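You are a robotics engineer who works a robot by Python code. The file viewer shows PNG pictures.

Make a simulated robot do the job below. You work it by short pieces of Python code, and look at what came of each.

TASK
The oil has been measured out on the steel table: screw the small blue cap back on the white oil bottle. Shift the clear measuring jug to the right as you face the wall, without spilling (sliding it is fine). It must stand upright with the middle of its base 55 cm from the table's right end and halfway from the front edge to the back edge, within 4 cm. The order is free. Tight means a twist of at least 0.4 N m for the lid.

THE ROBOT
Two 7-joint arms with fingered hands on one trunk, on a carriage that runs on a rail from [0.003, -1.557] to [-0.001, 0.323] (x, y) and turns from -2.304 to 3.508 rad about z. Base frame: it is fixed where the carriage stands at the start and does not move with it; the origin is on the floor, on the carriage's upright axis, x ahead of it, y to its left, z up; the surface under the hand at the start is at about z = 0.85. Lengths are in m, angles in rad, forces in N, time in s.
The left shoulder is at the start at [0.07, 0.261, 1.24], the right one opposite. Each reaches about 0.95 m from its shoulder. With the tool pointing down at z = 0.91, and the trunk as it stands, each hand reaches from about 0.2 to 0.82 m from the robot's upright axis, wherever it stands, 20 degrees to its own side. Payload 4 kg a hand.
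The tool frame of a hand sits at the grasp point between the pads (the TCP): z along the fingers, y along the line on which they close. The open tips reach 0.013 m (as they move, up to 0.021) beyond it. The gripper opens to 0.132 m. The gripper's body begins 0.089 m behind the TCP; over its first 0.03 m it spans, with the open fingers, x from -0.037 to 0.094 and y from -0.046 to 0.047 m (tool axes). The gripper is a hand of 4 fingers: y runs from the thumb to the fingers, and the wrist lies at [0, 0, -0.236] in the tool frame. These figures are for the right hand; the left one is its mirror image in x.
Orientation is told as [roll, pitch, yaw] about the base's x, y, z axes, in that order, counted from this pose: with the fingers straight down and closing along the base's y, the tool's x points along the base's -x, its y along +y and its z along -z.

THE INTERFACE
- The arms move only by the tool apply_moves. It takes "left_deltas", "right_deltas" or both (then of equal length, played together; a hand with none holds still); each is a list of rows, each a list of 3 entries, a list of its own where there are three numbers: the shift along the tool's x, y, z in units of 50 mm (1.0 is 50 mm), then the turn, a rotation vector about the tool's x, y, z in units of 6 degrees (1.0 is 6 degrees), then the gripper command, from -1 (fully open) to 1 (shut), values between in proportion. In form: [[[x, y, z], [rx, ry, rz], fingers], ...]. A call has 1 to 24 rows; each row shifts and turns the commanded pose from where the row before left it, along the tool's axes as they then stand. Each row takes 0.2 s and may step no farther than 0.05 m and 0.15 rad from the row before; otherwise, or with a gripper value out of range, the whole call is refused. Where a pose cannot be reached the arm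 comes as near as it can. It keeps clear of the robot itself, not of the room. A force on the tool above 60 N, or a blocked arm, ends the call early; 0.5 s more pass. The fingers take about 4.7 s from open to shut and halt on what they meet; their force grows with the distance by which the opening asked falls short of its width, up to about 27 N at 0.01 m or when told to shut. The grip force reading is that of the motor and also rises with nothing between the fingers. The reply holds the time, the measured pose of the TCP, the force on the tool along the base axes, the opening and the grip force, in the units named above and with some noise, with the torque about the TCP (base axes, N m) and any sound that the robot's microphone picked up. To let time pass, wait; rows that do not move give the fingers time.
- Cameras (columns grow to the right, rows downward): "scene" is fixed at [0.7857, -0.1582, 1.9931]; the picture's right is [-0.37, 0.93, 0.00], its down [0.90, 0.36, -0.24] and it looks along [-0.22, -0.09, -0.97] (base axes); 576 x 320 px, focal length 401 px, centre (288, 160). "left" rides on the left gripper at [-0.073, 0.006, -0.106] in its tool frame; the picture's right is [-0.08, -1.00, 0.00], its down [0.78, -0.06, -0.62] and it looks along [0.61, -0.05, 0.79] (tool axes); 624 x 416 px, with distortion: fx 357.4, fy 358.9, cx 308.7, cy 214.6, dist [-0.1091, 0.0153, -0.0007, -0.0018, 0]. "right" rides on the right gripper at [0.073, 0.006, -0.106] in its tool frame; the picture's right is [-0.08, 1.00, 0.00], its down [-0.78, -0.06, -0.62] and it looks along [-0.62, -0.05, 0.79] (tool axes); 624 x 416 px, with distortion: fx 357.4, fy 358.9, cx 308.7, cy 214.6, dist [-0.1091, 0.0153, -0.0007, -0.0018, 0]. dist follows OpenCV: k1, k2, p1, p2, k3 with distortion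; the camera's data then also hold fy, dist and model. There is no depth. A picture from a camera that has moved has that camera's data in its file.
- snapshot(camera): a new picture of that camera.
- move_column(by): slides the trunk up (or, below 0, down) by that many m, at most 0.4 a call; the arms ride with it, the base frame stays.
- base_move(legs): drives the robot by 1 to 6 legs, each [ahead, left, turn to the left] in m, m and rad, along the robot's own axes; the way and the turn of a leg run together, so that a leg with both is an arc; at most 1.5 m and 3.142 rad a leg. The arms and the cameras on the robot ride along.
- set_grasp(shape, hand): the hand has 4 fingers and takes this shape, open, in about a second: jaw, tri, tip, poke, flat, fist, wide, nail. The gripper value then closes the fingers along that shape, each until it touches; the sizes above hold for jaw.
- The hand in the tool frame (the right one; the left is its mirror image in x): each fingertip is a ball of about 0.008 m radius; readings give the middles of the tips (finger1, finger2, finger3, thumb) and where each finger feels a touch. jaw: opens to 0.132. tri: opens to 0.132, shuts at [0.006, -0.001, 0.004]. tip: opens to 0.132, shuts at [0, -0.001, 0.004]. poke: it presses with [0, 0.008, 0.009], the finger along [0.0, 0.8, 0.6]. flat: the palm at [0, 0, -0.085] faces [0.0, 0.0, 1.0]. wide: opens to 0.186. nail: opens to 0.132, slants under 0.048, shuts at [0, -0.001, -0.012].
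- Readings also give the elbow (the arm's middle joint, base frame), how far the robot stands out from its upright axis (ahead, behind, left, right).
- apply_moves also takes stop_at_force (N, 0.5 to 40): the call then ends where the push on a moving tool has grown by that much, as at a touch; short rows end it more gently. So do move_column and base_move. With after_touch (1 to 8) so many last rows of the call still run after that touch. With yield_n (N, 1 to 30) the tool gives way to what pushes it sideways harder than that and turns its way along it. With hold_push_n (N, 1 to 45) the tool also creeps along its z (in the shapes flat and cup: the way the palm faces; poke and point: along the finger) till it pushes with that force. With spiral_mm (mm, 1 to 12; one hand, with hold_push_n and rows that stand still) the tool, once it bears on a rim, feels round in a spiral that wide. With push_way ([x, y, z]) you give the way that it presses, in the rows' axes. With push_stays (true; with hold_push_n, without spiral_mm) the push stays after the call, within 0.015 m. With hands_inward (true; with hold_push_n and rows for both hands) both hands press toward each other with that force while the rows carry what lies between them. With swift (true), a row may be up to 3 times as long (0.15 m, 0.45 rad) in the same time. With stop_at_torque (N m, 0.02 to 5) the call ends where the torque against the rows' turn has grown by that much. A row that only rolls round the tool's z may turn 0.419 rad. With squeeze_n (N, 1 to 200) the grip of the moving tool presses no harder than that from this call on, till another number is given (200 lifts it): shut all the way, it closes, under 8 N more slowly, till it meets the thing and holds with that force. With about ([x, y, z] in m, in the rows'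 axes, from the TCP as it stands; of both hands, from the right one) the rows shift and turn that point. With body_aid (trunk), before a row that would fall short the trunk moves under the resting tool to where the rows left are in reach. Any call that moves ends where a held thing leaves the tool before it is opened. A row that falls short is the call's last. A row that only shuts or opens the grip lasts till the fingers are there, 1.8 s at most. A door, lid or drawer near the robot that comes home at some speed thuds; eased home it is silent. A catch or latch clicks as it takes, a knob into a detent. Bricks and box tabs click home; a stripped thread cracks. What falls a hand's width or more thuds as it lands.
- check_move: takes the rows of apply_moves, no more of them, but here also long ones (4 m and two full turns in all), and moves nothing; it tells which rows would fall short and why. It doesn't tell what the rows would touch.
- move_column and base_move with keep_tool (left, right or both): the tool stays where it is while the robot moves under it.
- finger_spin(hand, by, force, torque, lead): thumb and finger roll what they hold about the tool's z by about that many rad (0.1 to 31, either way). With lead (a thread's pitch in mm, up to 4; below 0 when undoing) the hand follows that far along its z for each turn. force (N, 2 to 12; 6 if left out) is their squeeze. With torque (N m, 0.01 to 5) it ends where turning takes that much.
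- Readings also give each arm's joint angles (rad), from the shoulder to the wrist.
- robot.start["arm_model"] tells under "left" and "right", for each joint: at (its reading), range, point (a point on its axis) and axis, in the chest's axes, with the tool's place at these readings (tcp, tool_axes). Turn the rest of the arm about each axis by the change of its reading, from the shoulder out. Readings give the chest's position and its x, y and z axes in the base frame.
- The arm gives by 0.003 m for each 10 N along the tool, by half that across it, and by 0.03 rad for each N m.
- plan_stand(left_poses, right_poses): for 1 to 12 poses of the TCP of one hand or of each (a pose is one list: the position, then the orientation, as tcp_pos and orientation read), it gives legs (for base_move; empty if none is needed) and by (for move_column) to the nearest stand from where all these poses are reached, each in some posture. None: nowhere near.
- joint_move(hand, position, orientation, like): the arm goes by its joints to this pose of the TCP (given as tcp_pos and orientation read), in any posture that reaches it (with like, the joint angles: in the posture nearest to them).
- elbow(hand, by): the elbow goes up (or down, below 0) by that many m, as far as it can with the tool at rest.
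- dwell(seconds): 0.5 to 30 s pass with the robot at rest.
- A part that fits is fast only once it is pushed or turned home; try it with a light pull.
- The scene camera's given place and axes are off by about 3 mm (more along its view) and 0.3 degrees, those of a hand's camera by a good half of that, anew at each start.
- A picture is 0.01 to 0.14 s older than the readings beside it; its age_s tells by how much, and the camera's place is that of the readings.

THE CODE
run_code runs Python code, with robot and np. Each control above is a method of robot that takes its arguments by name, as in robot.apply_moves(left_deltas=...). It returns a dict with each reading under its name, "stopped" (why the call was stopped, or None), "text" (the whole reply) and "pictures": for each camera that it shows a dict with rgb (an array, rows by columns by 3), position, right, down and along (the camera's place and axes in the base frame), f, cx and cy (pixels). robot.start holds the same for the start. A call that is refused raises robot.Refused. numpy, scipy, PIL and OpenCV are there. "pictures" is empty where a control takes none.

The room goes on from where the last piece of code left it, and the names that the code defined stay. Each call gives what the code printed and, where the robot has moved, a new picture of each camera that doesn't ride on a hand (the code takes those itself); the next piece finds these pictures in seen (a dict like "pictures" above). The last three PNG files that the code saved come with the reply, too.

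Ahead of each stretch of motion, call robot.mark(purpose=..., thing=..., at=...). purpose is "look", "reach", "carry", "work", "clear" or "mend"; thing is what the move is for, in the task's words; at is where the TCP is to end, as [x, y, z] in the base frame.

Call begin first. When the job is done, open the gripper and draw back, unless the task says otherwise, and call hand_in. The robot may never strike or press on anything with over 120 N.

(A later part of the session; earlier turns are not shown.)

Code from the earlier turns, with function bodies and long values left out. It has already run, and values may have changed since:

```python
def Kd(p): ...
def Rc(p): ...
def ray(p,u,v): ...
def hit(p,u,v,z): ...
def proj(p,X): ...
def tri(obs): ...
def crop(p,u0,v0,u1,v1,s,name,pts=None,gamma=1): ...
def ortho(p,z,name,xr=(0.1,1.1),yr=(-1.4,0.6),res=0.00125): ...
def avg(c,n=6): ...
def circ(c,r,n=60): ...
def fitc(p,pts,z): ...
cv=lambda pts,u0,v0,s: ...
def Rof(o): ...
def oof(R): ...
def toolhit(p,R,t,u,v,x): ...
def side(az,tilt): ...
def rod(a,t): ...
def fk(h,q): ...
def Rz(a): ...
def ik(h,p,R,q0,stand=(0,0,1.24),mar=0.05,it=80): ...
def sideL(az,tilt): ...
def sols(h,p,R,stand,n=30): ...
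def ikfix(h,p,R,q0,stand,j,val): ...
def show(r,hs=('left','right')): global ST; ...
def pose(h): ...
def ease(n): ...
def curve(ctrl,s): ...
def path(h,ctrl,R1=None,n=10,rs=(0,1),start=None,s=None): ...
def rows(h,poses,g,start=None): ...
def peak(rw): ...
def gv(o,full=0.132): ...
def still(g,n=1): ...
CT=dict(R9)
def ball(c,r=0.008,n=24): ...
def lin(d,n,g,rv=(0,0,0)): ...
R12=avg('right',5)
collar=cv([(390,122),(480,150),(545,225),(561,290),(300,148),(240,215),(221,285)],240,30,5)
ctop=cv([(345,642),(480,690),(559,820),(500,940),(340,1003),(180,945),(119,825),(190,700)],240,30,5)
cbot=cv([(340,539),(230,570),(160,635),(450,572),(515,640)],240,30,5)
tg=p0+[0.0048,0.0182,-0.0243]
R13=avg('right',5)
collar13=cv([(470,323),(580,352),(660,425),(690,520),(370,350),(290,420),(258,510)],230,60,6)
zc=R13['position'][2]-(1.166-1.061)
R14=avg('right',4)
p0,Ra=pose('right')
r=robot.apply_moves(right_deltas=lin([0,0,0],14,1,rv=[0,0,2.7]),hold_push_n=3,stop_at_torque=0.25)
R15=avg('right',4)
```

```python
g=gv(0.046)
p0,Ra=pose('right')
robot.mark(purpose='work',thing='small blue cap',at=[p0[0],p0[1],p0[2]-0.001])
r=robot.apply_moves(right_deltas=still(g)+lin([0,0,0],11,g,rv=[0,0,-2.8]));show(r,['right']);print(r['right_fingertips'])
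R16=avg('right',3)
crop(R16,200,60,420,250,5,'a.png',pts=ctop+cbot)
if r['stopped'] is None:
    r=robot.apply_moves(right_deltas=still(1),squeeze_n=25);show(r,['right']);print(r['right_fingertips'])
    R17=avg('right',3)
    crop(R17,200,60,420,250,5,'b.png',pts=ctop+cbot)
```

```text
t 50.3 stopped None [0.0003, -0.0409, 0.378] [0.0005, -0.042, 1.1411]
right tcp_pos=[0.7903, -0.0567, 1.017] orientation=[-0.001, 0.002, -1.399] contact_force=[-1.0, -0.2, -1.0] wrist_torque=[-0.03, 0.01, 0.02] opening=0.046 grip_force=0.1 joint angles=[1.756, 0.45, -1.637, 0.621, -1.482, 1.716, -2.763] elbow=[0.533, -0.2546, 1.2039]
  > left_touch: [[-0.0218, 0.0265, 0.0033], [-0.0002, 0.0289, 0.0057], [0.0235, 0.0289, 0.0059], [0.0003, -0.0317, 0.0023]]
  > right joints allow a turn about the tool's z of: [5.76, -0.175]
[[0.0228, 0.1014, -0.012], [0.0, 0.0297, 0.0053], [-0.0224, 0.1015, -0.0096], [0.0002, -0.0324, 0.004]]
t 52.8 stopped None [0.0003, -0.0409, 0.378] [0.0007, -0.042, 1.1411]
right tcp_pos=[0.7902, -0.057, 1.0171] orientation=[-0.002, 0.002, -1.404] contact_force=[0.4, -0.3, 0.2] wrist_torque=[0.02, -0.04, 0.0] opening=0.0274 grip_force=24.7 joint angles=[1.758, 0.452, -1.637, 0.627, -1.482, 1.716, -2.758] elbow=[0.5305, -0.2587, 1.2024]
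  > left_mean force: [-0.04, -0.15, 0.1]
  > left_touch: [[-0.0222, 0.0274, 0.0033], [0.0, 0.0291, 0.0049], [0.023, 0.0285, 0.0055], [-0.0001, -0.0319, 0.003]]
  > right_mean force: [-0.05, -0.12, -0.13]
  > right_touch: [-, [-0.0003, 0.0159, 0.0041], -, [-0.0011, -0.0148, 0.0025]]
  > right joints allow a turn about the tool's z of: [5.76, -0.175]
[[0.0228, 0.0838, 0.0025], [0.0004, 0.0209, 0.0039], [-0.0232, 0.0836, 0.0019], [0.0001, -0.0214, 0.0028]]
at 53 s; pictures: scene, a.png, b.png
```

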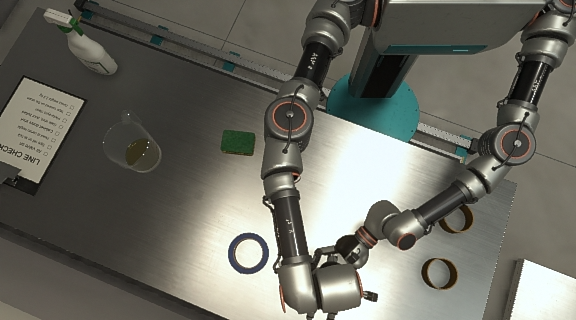

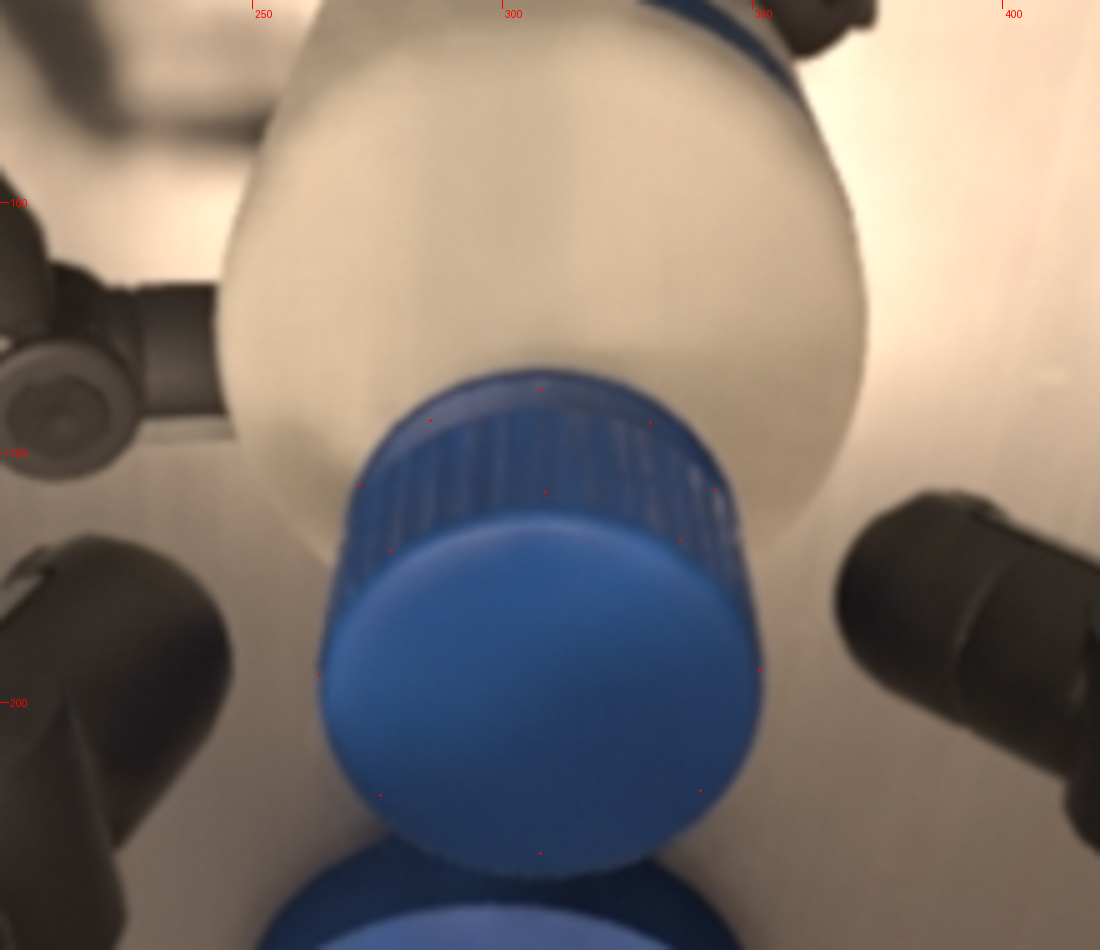

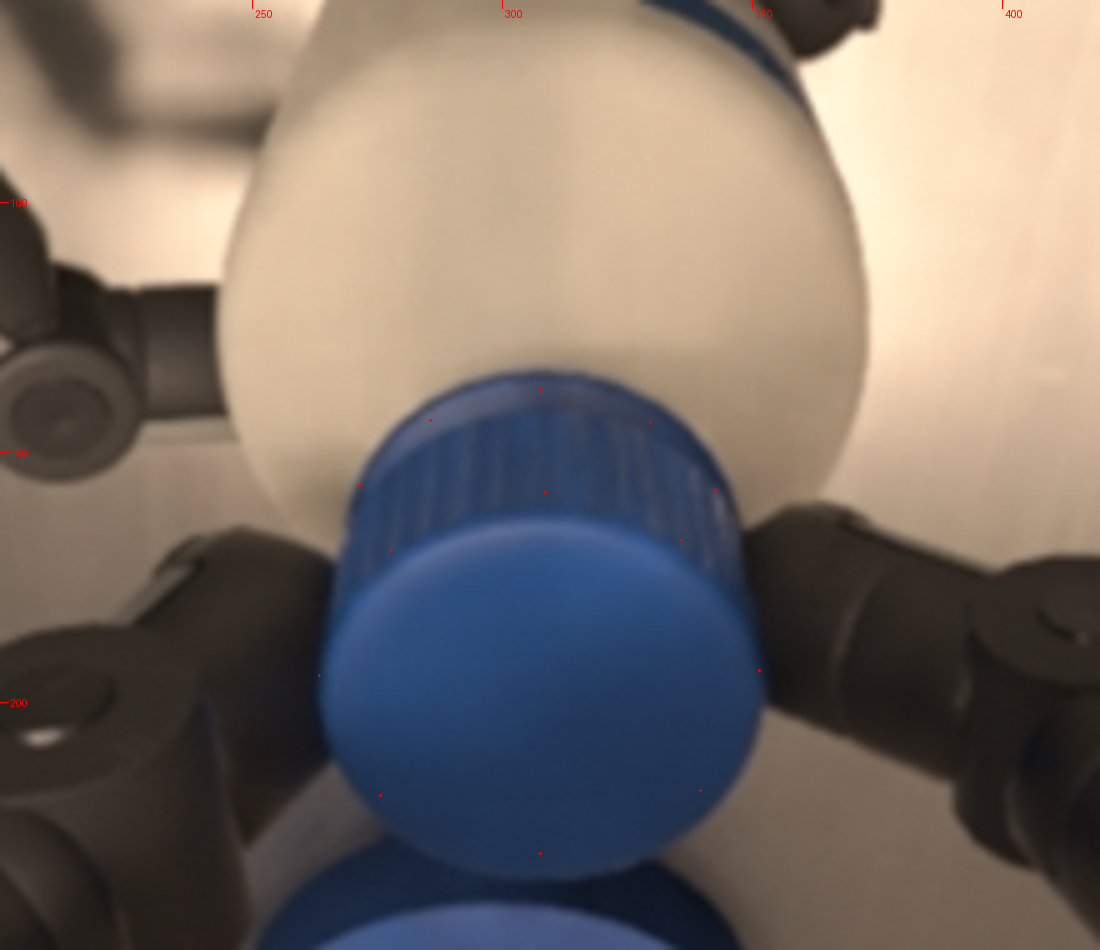

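```python
def roll(a,n,g=1):
    w=np.ones(n);w[0]=w[-1]=0.5;w/=w.sum();return [[[0,0,0],[0,0,float(a*x/np.radians(6))],g] for x in w]
r=robot.apply_moves(right_deltas=roll(2.8,18),hold_push_n=3,stop_at_torque=0.3,about=[-0.0005,0,0]);show(r);print(r['right_fingertips'])
R18=avg('right',3);print(R18['position'])
crop(R18,200,60,420,250,5,'a.png',pts=ctop+cbot)
crop(R18,0,0,624,416,2,'b.png')
```

```text
t 56.0 stopped stopped in row 14 (right hand): the torque grew by the amount asked; the commanded pose is now the measured one [0.0003, -0.0409, 0.378] [0.0003, -0.0422, 1.1411]
left tcp_pos=[0.7915, -0.0563, 0.8953] orientation=[0.008, -1.254, -0.447] contact_force=[1.1, 0.1, -0.1] wrist_torque=[0.04, 0.02, -0.16] opening=0.0541 grip_force=21.8 joint angles=[1.379, -0.272, -1.658, 0.703, -2.489, 0.229, -0.707] elbow=[0.3368, 0.2353, 1.0727]
right tcp_pos=[0.7906, -0.0578, 1.014] orientation=[-0.003, 0.004, 2.935] contact_force=[0.0, 0.0, 0.9] wrist_torque=[0.0, 0.02, 0.15] opening=0.0272 grip_force=25.7 joint angles=[1.754, 0.457, -1.639, 0.639, -1.484, 1.707, -0.806] elbow=[0.5307, -0.2568, 1.2032]
  > left_touch: [[-0.0216, 0.0273, 0.0033], [0.0, 0.0301, 0.0051], [0.023, 0.0285, 0.0061], [-0.0003, -0.0319, 0.0032]]
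  > right_touch: [-, [0.0003, 0.0162, 0.0042], -, [0.0002, -0.0143, 0.0036]]
  > right joints allow a turn about the tool's z of: [3.665, -2.094]
  > stopped in row 14 (right hand): the torque grew by the amount asked; the commanded pose is now the measured one
[[0.0228, 0.0838, 0.0025], [0.0004, 0.0209, 0.0039], [-0.0231, 0.0805, 0.0028], [0.0001, -0.0214, 0.0028]]
[ 0.8607 -0.0777  1.1212]
at 56 s; pictures: scene, a.png, b.png
```

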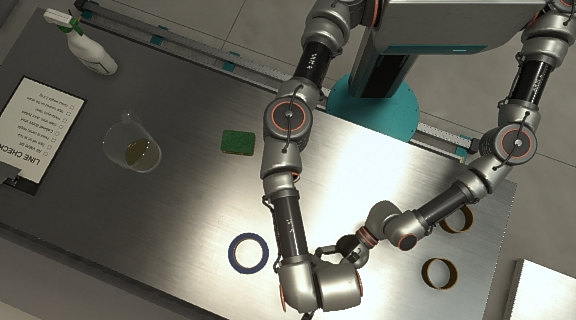

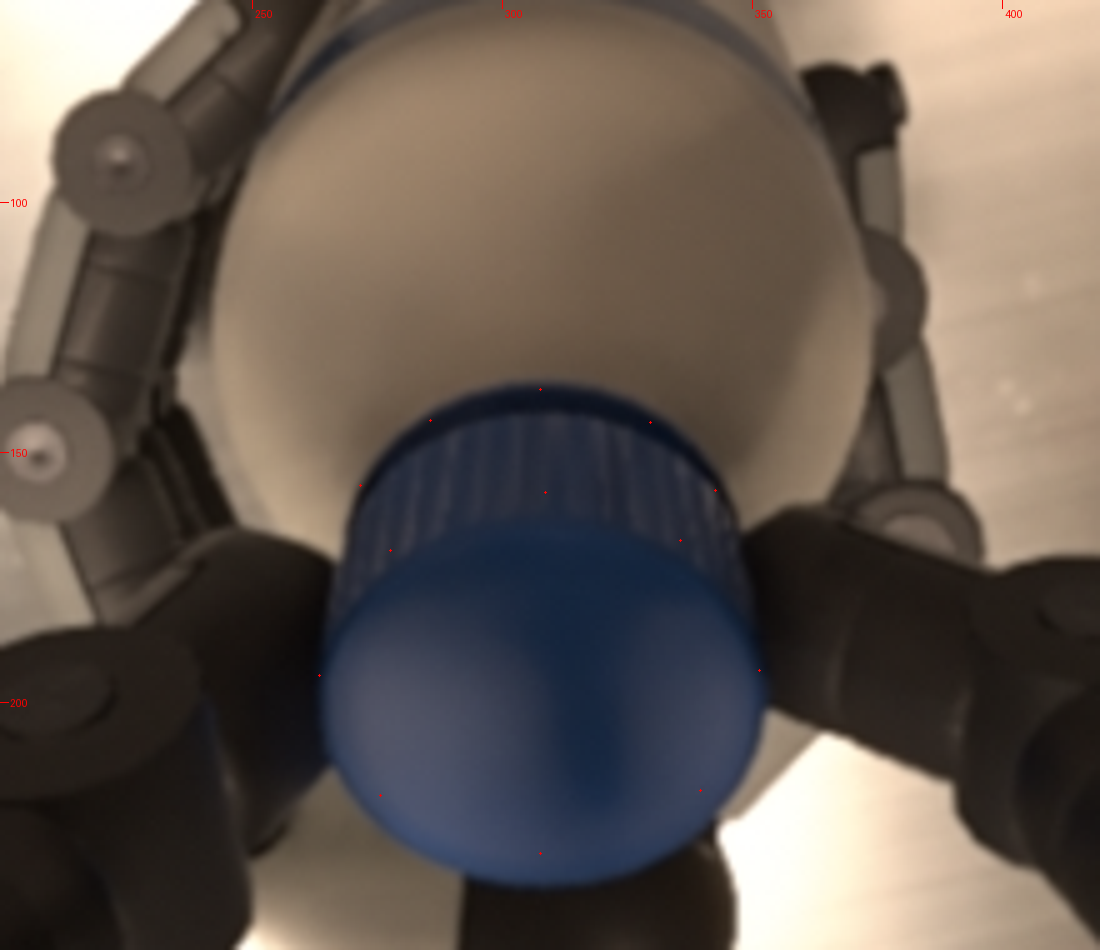

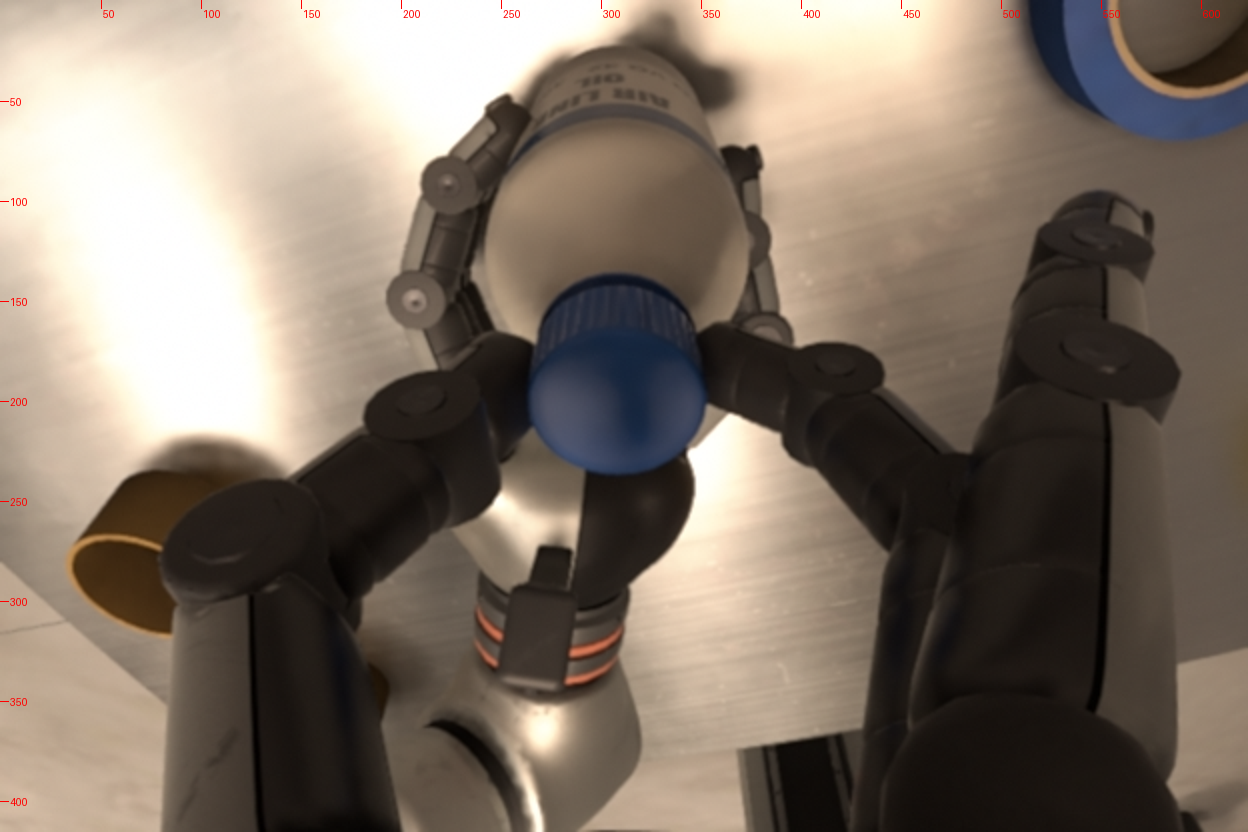

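```python
r=robot.apply_moves(right_deltas=roll(0.45,15),stop_at_torque=0.47,about=[-0.0005,0,0]);show(r);print(r['right_fingertips'])
R19=avg('right',3);print(R19['position'])
crop(R19,200,60,420,250,5,'a.png',pts=ctop+cbot)
crop(R19,0,0,624,416,2,'b.png')
```

```text
t 61.5 stopped None [0.0003, -0.0408, 0.378] [0.0003, -0.0402, 1.141]
left tcp_pos=[0.7918, -0.055, 0.896] orientation=[-0.002, -1.259, -0.432] contact_force=[-3.3, 2.1, 1.8] wrist_torque=[-0.04, -0.06, -0.13] opening=0.0541 grip_force=22.0 joint angles=[1.372, -0.267, -1.641, 0.714, -2.512, 0.239, -0.7] elbow=[0.3373, 0.2359, 1.0693]
right tcp_pos=[0.7906, -0.0583, 1.0146] orientation=[-0.005, 0.002, 2.48] contact_force=[2.3, -1.2, 1.2] wrist_torque=[-0.01, 0.01, 0.07] opening=0.0265 grip_force=24.7 joint angles=[1.754, 0.459, -1.639, 0.635, -1.484, 1.707, -0.353] elbow=[0.5307, -0.2568, 1.2032]
  > left_touch: [[-0.0219, 0.0262, 0.0031], [-0.0007, 0.0289, 0.0037], [0.0233, 0.0295, 0.0055], [0.0, -0.0323, 0.0029]]
  > right_touch: [-, [-0.0011, 0.0142, 0.0045], -, [-0.0028, -0.0137, 0.0035]]
  > right joints allow a turn about the tool's z of: [3.316, -2.618]
[[0.0228, 0.0838, 0.0025], [-0.0007, 0.0189, 0.0032], [-0.0231, 0.0805, 0.0028], [0.0002, -0.0208, 0.0023]]
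[ 0.846  -0.107   1.1203]
at 62 s; pictures: scene, a.png, b.png
```

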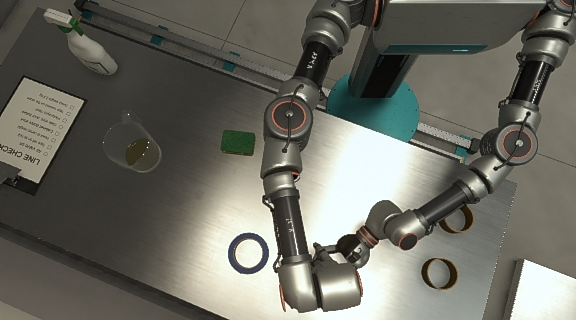

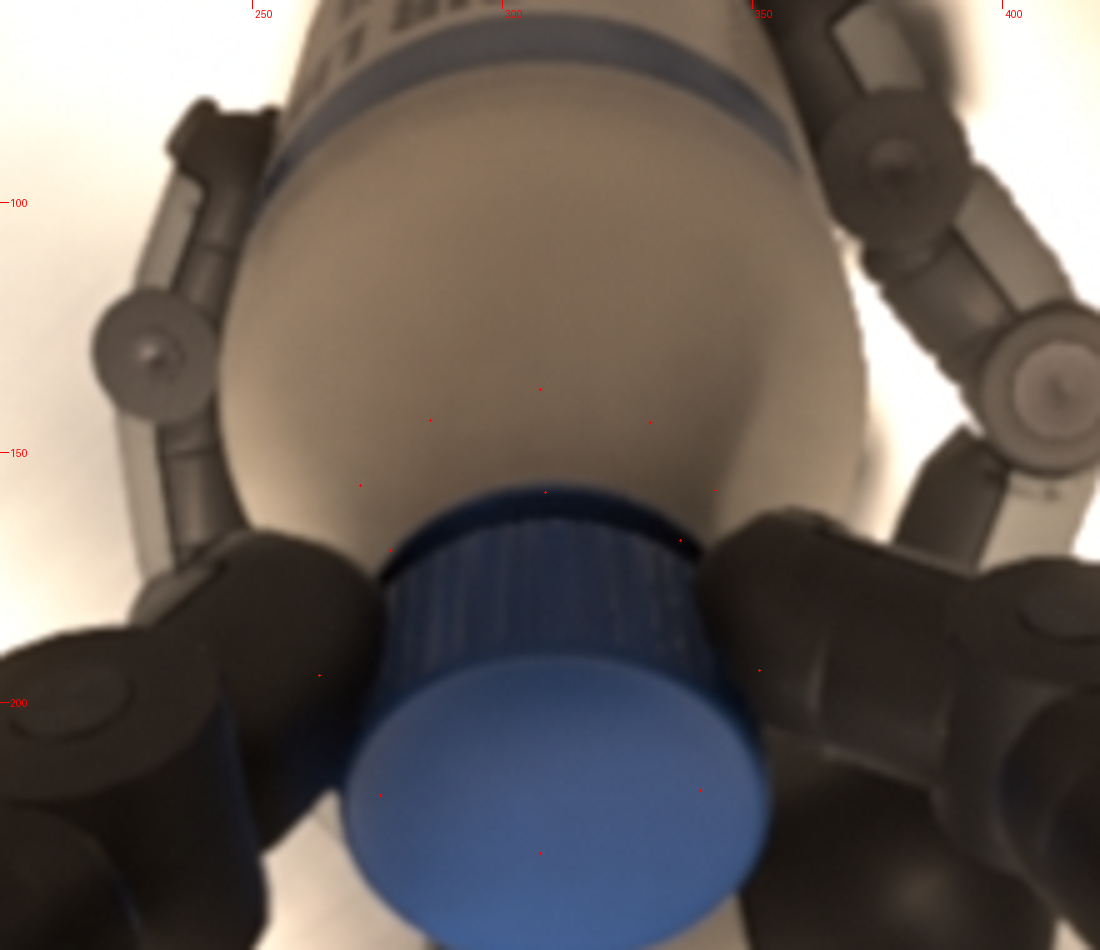

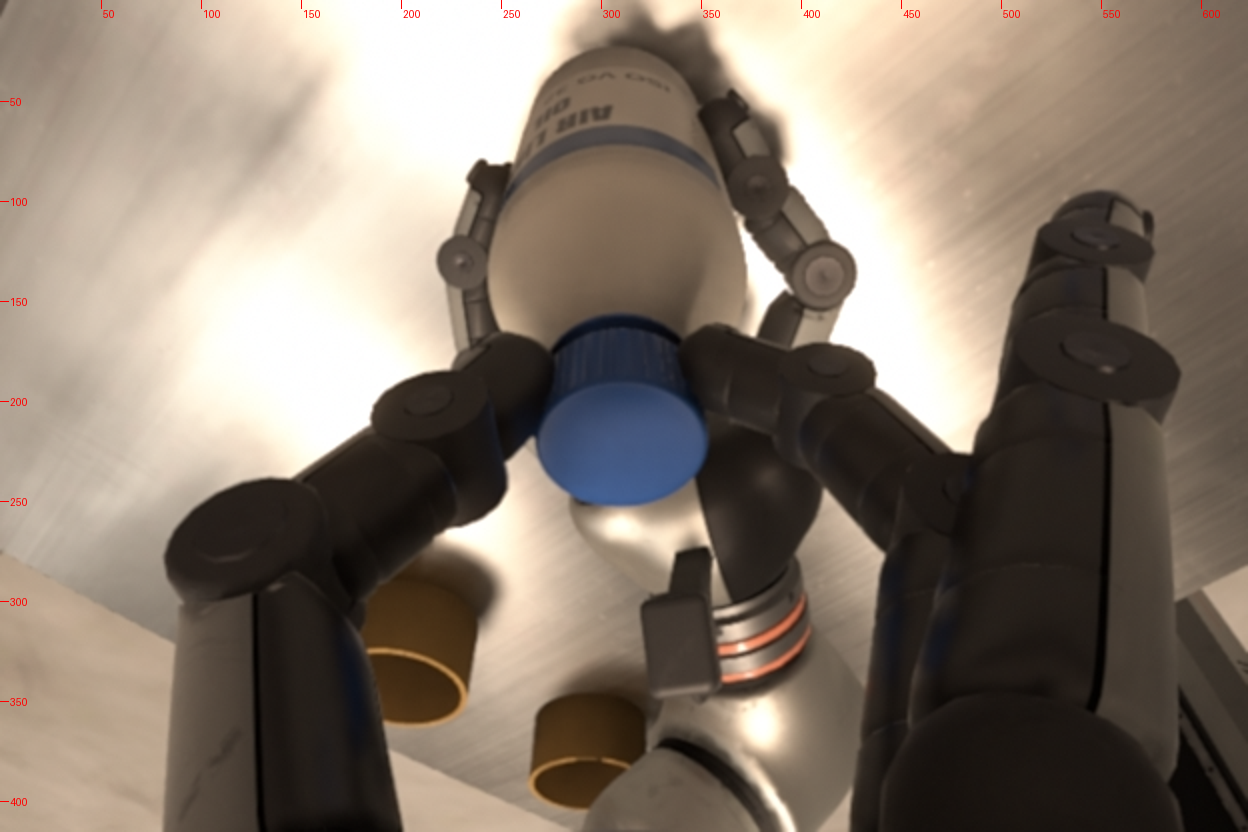

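```python
p0,Ra=pose('right')
robot.mark(purpose='mend',thing='small blue cap',at=p0.tolist())
r=robot.set_grasp(shape='tri',hand='right');show(r);print(r['right_fingertips'],r['left_fingertips'])
R20=avg('right',4);L20=avg('left',3);print(R20['position'])
BP2=np.r_[circ([0.791,-0.058,0.85],0.032),circ([0.791,-0.058,0.958],0.0325),circ([0.791,-0.058,1.019],0.0155,30)]
crop(R20,200,10,420,270,4,'a.png',pts=proj(R20,BP2))
crop(L20,0,0,624,416,2,'b.png',pts=proj(L20,BP2))
```

```text
t 62.4 stopped None [0.0003, -0.0409, 0.378] [0.0001, -0.0403, 1.14]
left tcp_pos=[0.7921, -0.0564, 0.8954] orientation=[0.002, -1.253, -0.436] contact_force=[0.5, 0.4, 1.3] wrist_torque=[0.02, 0.04, 0.0] opening=0.0541 grip_force=21.3 joint angles=[1.375, -0.274, -1.649, 0.705, -2.499, 0.239, -0.703] elbow=[0.3371, 0.2349, 1.0712]
right tcp_pos=[0.7905, -0.0567, 1.014] orientation=[-0.005, 0.0, 2.478] contact_force=[0.6, -0.1, -0.1] wrist_torque=[-0.02, 0.02, -0.01] opening=0.1317 grip_force=0.2 joint angles=[1.752, 0.459, -1.639, 0.637, -1.484, 1.707, -0.351] elbow=[0.5307, -0.2568, 1.2032]
  > left_touch: [[-0.0223, 0.0263, 0.002], [-0.0008, 0.0288, 0.0044], [0.0236, 0.029, 0.0066], [0.0004, -0.0324, 0.003]]
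[[0.0229, 0.0699, 0.0093], [-0.0002, 0.0682, 0.0075], [-0.0229, 0.0995, -0.0091], [-0.0006, -0.0709, 0.0055]] [[-0.0232, 0.0314, 0.0051], [-0.0003, 0.0354, 0.0048], [0.0229, 0.0337, 0.0046], [0.0004, -0.0389, 0.0036]]
[ 0.8438 -0.1072  1.1204]
at 62 s; pictures: scene, a.png, b.png
```

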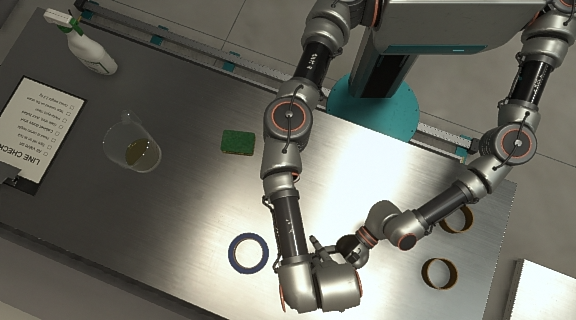

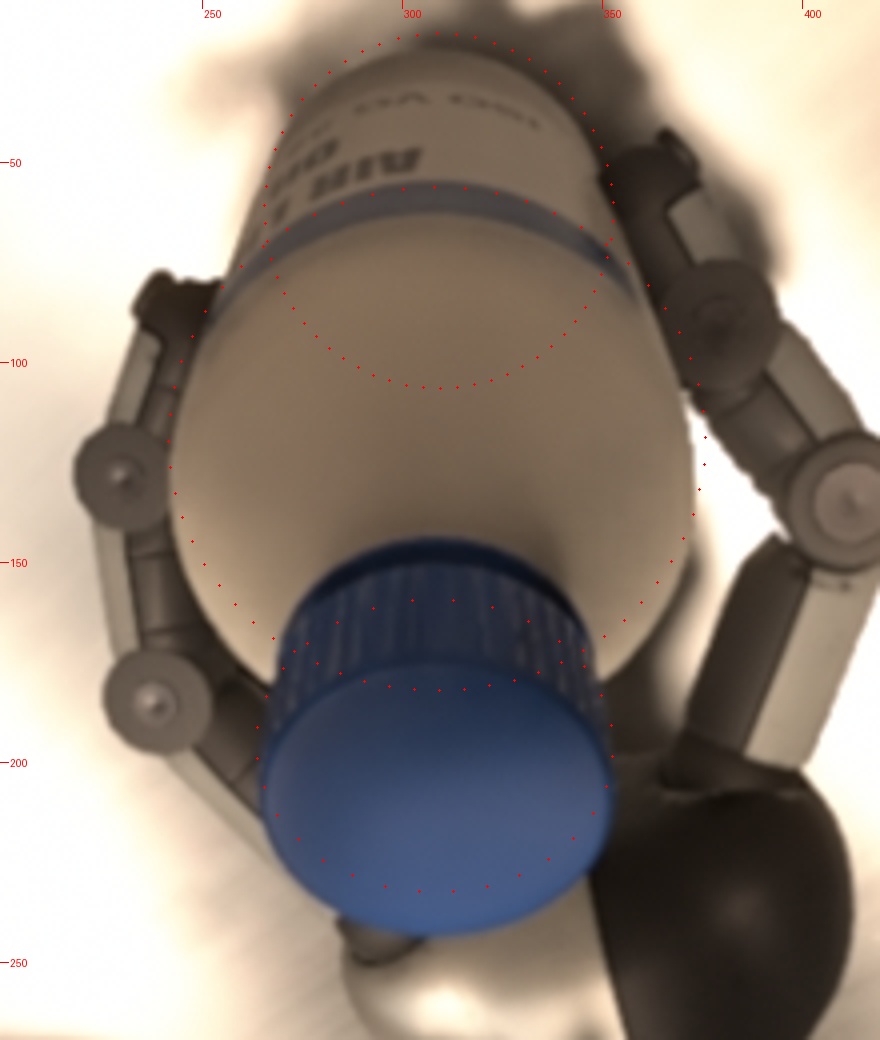

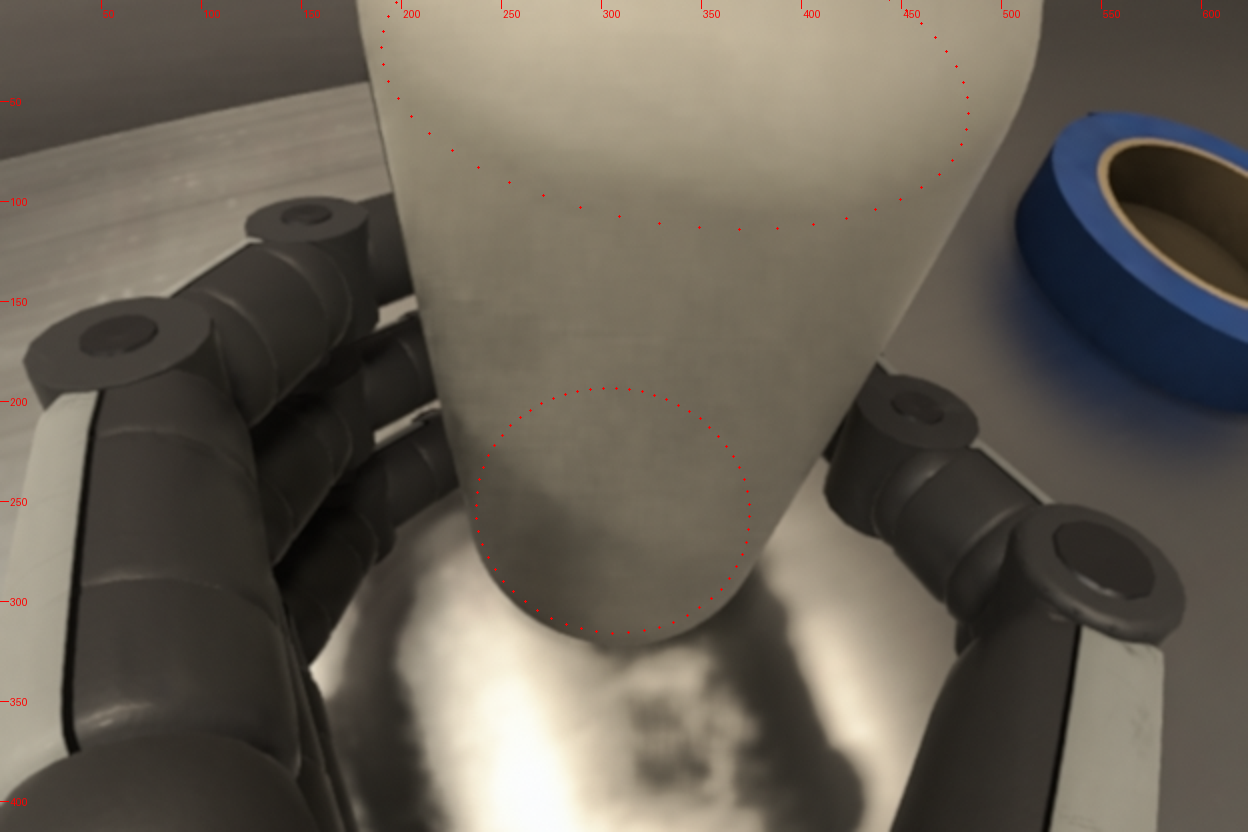

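```python
t20=cv([(440,660),(560,700),(614,795),(570,885),(440,936),(310,890),(262,795),(315,700)],200,10,4)
t17=cv([(545,516),(690,565),(765,695),(710,815),(545,880),(375,815),(320,700),(395,570)],200,60,5)
t18=cv([(545,522),(690,570),(767,700),(712,822),(545,888),(375,820),(320,700),(395,572)],200,60,5)
for z in (1.017,1.019,1.021): print(z,fitc(R20,t20,z),fitc(R18,t18,z),fitc(R17,t17,z))
for z in (-0.003,-0.005): print(z,fitc(CT,t20,z),fitc(CT,t18,z),fitc(CT,t17,z),fitc(CT,ctop,z))
```

```text
1.017 (array([ 0.7856, -0.0534,  0.0158]), np.float64(0.0003)) (array([ 0.7882, -0.056 ,  0.016 ]), np.float64(0.0002)) (array([ 0.791 , -0.0623,  0.0163]), np.float64(0.0003))
1.019 (array([ 0.7868, -0.0545,  0.0155]), np.float64(0.0003)) (array([ 0.7896, -0.0564,  0.0157]), np.float64(0.0002)) (array([ 0.7909, -0.0608,  0.016 ]), np.float64(0.0003))
1.021 (array([ 0.7879, -0.0555,  0.0152]), np.float64(0.0003)) (array([ 0.791 , -0.0569,  0.0154]), np.float64(0.0002)) (array([ 0.7908, -0.0594,  0.0156]), np.float64(0.0003))
-0.003 (array([-0.0083, -0.0005,  0.016 ]), np.float64(0.0003)) (array([-0.0046, -0.0004,  0.0161]), np.float64(0.0002)) (array([-0.004 , -0.0005,  0.0159]), np.float64(0.0003)) (array([-0.0017, -0.0006,  0.0155]), np.float64(0.0004))
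-0.005 (array([-0.0068, -0.0004,  0.0157]), np.float64(0.0002)) (array([-0.0031, -0.0003,  0.0158]), np.float64(0.0002)) (array([-0.0026, -0.0003,  0.0156]), np.float64(0.0003)) (array([-0.0003, -0.0005,  0.0152]), np.float64(0.0004))
at 62 s; pictures: none, as the robot has not moved
```

```python
p0,Ra=pose('right')
capc=p0+Ra@[-0.0045,0,-0.0025]
Rn=Ra@Rz(-0.9);pn=capc-Rn@[0.0062,0,0];print(capc,pn)
robot.mark(purpose='mend',thing='small blue cap',at=pn.tolist())
r=robot.apply_moves(right_deltas=rows('right',path('right',[pn],Rn,13),gv(0.048)));show(r,['right']);print(r['right_fingertips'])
R21=avg('right',3)
crop(R21,200,60,420,250,5,'a.png',pts=proj(CT,circ([0.005,-0.0004,-0.004],0.0155,30)))
```

```text
[ 0.7869 -0.0539  1.0165] [ 0.7809 -0.0554  1.0165]
t 66.3 stopped None [0.0003, -0.0409, 0.378] [0.0003, -0.0403, 1.14]
right tcp_pos=[0.779, -0.0538, 1.0166] orientation=[0.002, 0.003, -2.904] contact_force=[0.9, 0.7, 0.1] wrist_torque=[-0.02, -0.01, 0.0] opening=0.0474 grip_force=0.1 joint angles=[1.752, 0.483, -1.62, 0.709, -1.494, 1.714, -1.204] elbow=[0.5313, -0.2691, 1.2023]
  > left_touch: [[-0.0218, 0.0257, 0.0029], [-0.0006, 0.0285, 0.0042], [0.0233, 0.0294, 0.0057], [-0.0001, -0.0328, 0.0033]]
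  > right joints allow a turn about the tool's z of: [4.189, -1.745]
[[0.0232, 0.0319, 0.0048], [-0.0002, 0.0322, 0.004], [-0.0232, 0.0983, -0.0079], [0.0, -0.0348, 0.0044]]
at 66 s; pictures: scene, a.png
```

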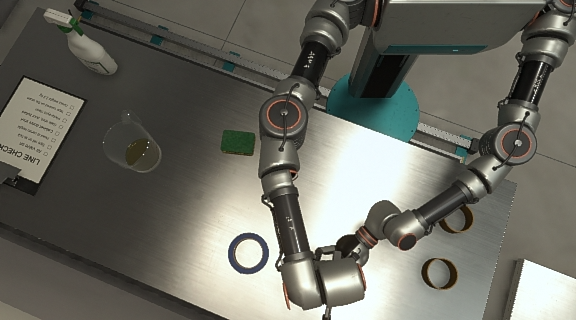

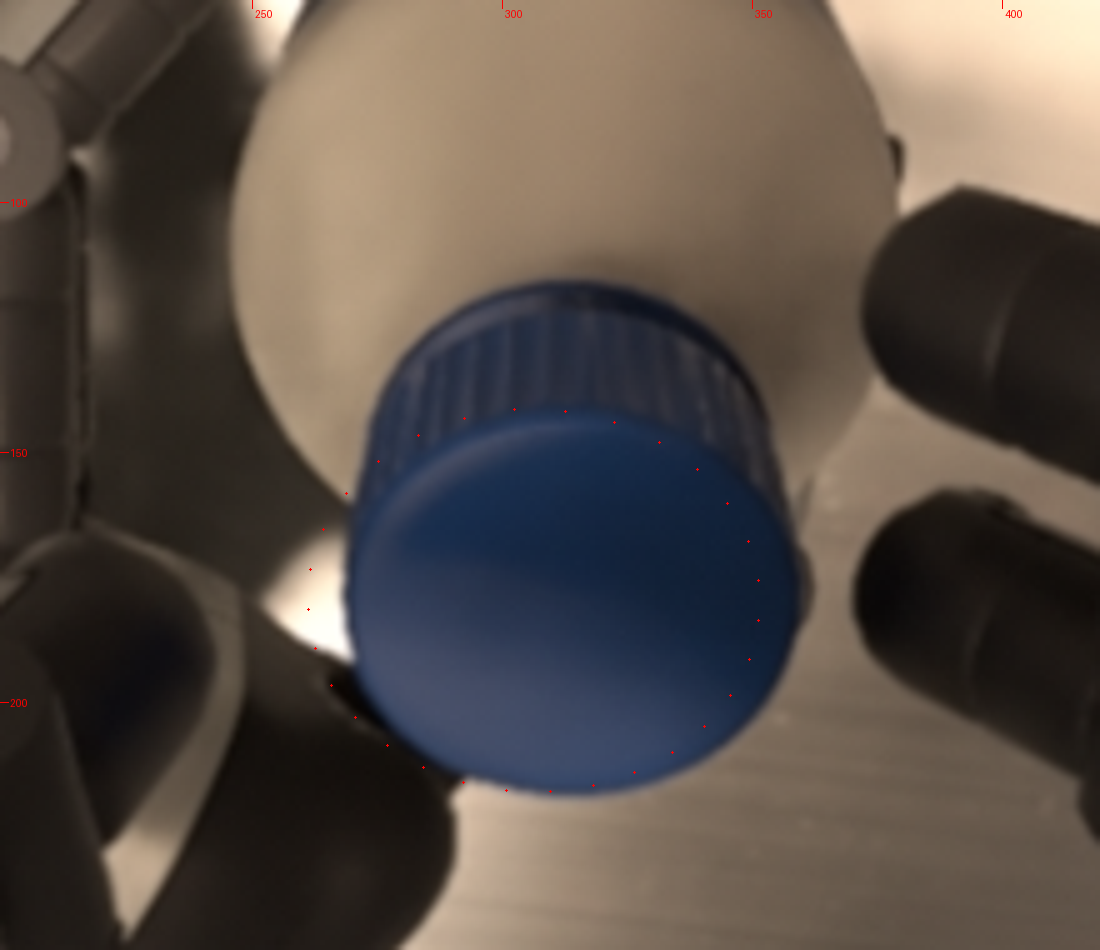

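```python
r=robot.apply_moves(right_deltas=[[[0,0.0027/0.05,0],[0,0,0],gv(0.044)]]+still(1),squeeze_n=200);show(r);print(r['right_fingertips'])
R22=avg('right',3)
crop(R22,200,60,420,250,5,'a.png',pts=proj(CT,circ([0.005,-0.0004,-0.004],0.0155,30)))
crop(R22,0,0,624,416,2,'b.png')
```

```text
t 68.6 stopped None [0.0003, -0.0409, 0.378] [0.0005, -0.0403, 1.14]
left tcp_pos=[0.7924, -0.0567, 0.8952] orientation=[0.007, -1.253, -0.438] contact_force=[0.0, 0.2, 1.0] wrist_torque=[0.04, 0.07, 0.04] opening=0.0541 grip_force=22.0 joint angles=[1.375, -0.274, -1.649, 0.703, -2.501, 0.241, -0.703] elbow=[0.338, 0.2313, 1.0695]
right tcp_pos=[0.7811, -0.0582, 1.0157] orientation=[0.002, 0.003, -2.906] contact_force=[0.4, 0.1, 0.3] wrist_torque=[-0.03, 0.03, -0.03] opening=0.0235 grip_force=18.9 joint angles=[1.752, 0.487, -1.62, 0.707, -1.496, 1.714, -1.208] elbow=[0.5322, -0.2709, 1.2016]
  > left_touch: [[-0.0217, 0.0259, 0.0029], [-0.0004, 0.0296, 0.0047], [0.0228, 0.0282, 0.0062], [0.0004, -0.0326, 0.0023]]
  > right_touch: [[0.0192, 0.0092, 0.0051], [0.0018, 0.0151, 0.0043], -, [0.0035, -0.015, 0.003]]
  > right joints allow a turn about the tool's z of: [4.189, -1.745]
[[0.023, 0.0141, 0.0046], [0.0001, 0.0197, 0.0044], [-0.0229, 0.0903, -0.0016], [0.0002, -0.0204, 0.0023]]
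at 69 s; pictures: scene, a.png, b.png
```

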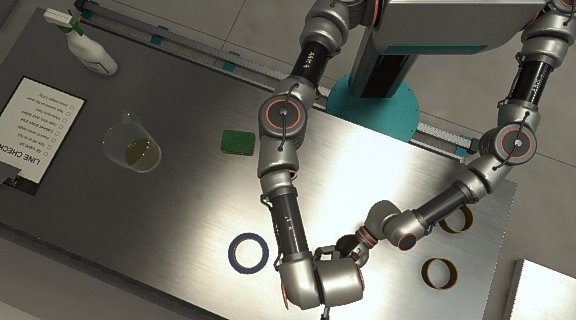

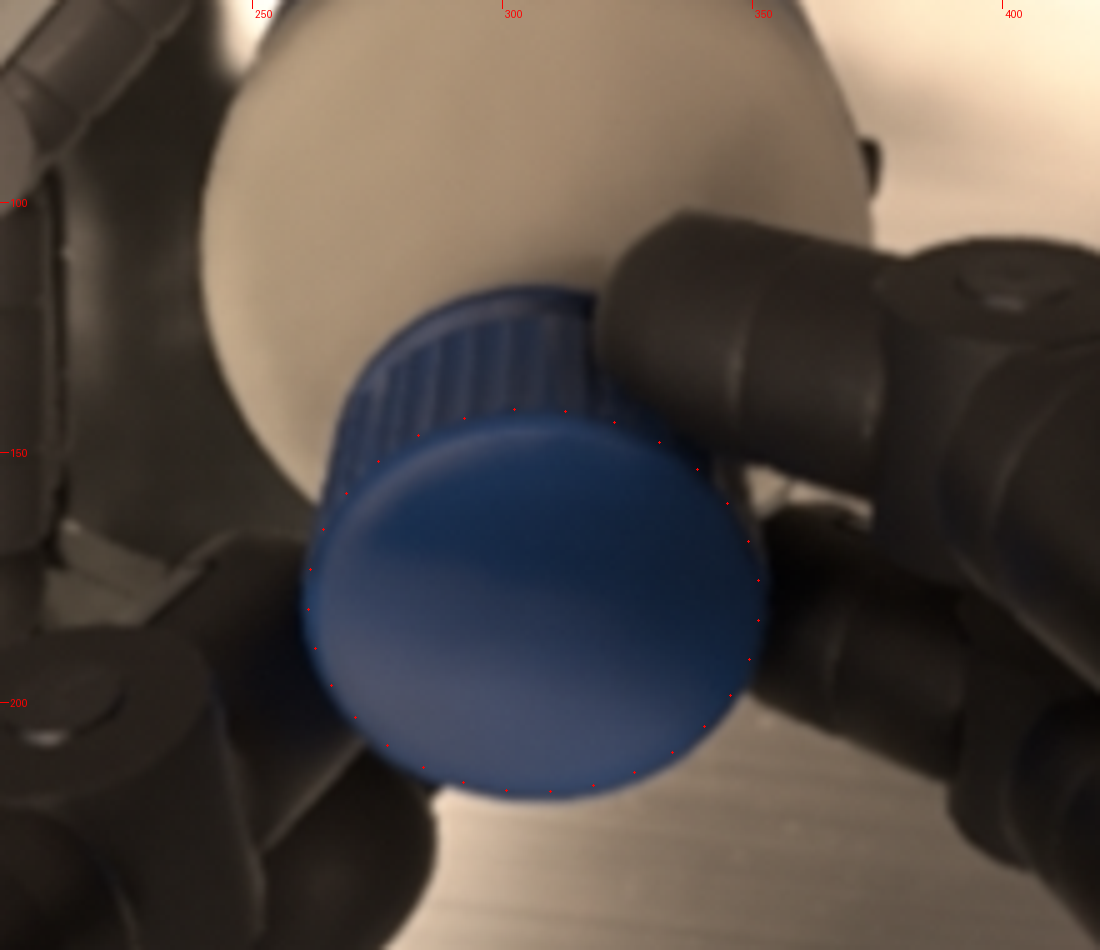

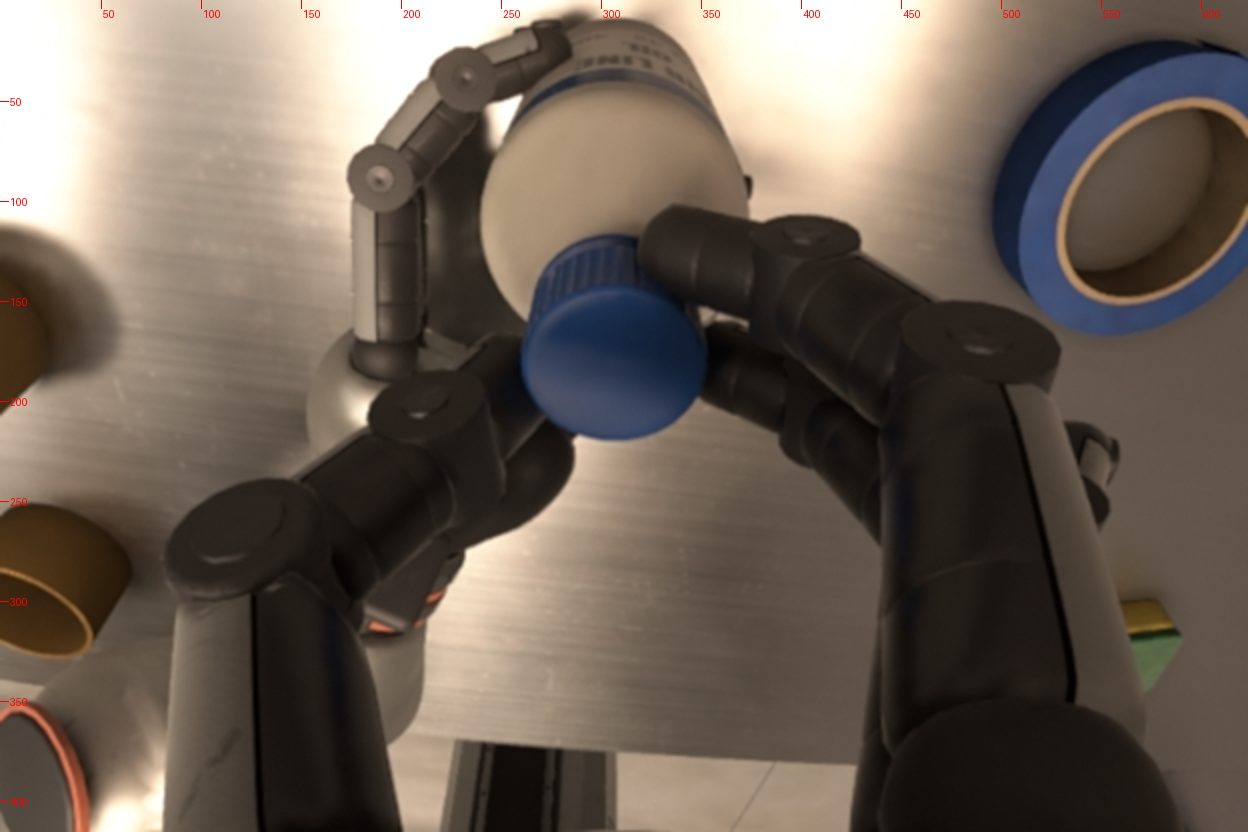

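```python
p0,Ra=pose('right')
robot.mark(purpose='work',thing='small blue cap',at=p0.tolist())
r=robot.dwell(seconds=0.6);show(r,['right'])
r=robot.apply_moves(right_deltas=roll(0.24,6),stop_at_torque=0.55,about=[0.0058,-0.0003,0]);show(r);print(r['right_fingertips'])
R23=avg('right',3)
crop(R23,200,60,420,250,5,'a.png',pts=proj(CT,circ([0.005,-0.0004,-0.004],0.0155,30)))
crop(R23,0,0,624,416,2,'b.png')
```

```text
t 69.2 stopped None [0.0003, -0.0409, 0.378] [0.0005, -0.0403, 1.14]
right tcp_pos=[0.7811, -0.0581, 1.0157] orientation=[0.002, 0.003, -2.906] contact_force=[0.4, -1.0, 0.7] wrist_torque=[-0.04, -0.01, -0.04] opening=0.0235 grip_force=18.4 joint angles=[1.752, 0.487, -1.62, 0.707, -1.496, 1.714, -1.208] elbow=[0.5322, -0.2709, 1.2016]
  > left_mean force: [0.2, 0.44, 1.21]
  > left_touch: [[-0.0217, 0.0254, 0.0031], [0.0001, 0.0284, 0.0043], [0.0231, 0.029, 0.006], [0.0002, -0.0315, 0.0026]]
  > right_mean force: [0.0, 0.0, -0.67]
  > right_touch: [[0.0188, 0.0105, 0.0048], [0.002, 0.0152, 0.0043], -, [0.0029, -0.016, 0.0031]]
t 70.8 stopped None [0.0003, -0.0409, 0.378] [0.0004, -0.0404, 1.14]
left tcp_pos=[0.7921, -0.0568, 0.8954] orientation=[0.009, -1.254, -0.45] contact_force=[0.1, -1.3, 1.5] wrist_torque=[0.06, 0.04, -0.27] opening=0.0541 grip_force=21.9 joint angles=[1.381, -0.272, -1.662, 0.705, -2.484, 0.229, -0.709] elbow=[0.3383, 0.2331, 1.0721]
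right tcp_pos=[0.7806, -0.0563, 1.0148] orientation=[-0.003, 0.004, -3.14] contact_force=[-0.4, 0.7, 0.1] wrist_torque=[-0.05, -0.04, 0.34] opening=0.0221 grip_force=27.4 joint angles=[1.752, 0.485, -1.62, 0.705, -1.494, 1.712, -0.976] elbow=[0.5314, -0.2698, 1.2026]
  > left_touch: [[-0.0228, 0.0262, 0.0029], [-0.0002, 0.0289, 0.0049], [0.023, 0.0291, 0.0062], [0.0002, -0.0319, 0.0033]]
  > right_touch: [[0.019, 0.0091, 0.0036], [0.0017, 0.0149, 0.0041], -, [0.0016, -0.0141, 0.0037]]
  > right joints allow a turn about the tool's z of: [3.84, -1.92]
[[0.0227, 0.0111, 0.0039], [0.0001, 0.0197, 0.0044], [-0.0232, 0.081, 0.0029], [0.0002, -0.0204, 0.0023]]
at 71 s; pictures: scene, a.png, b.png
```

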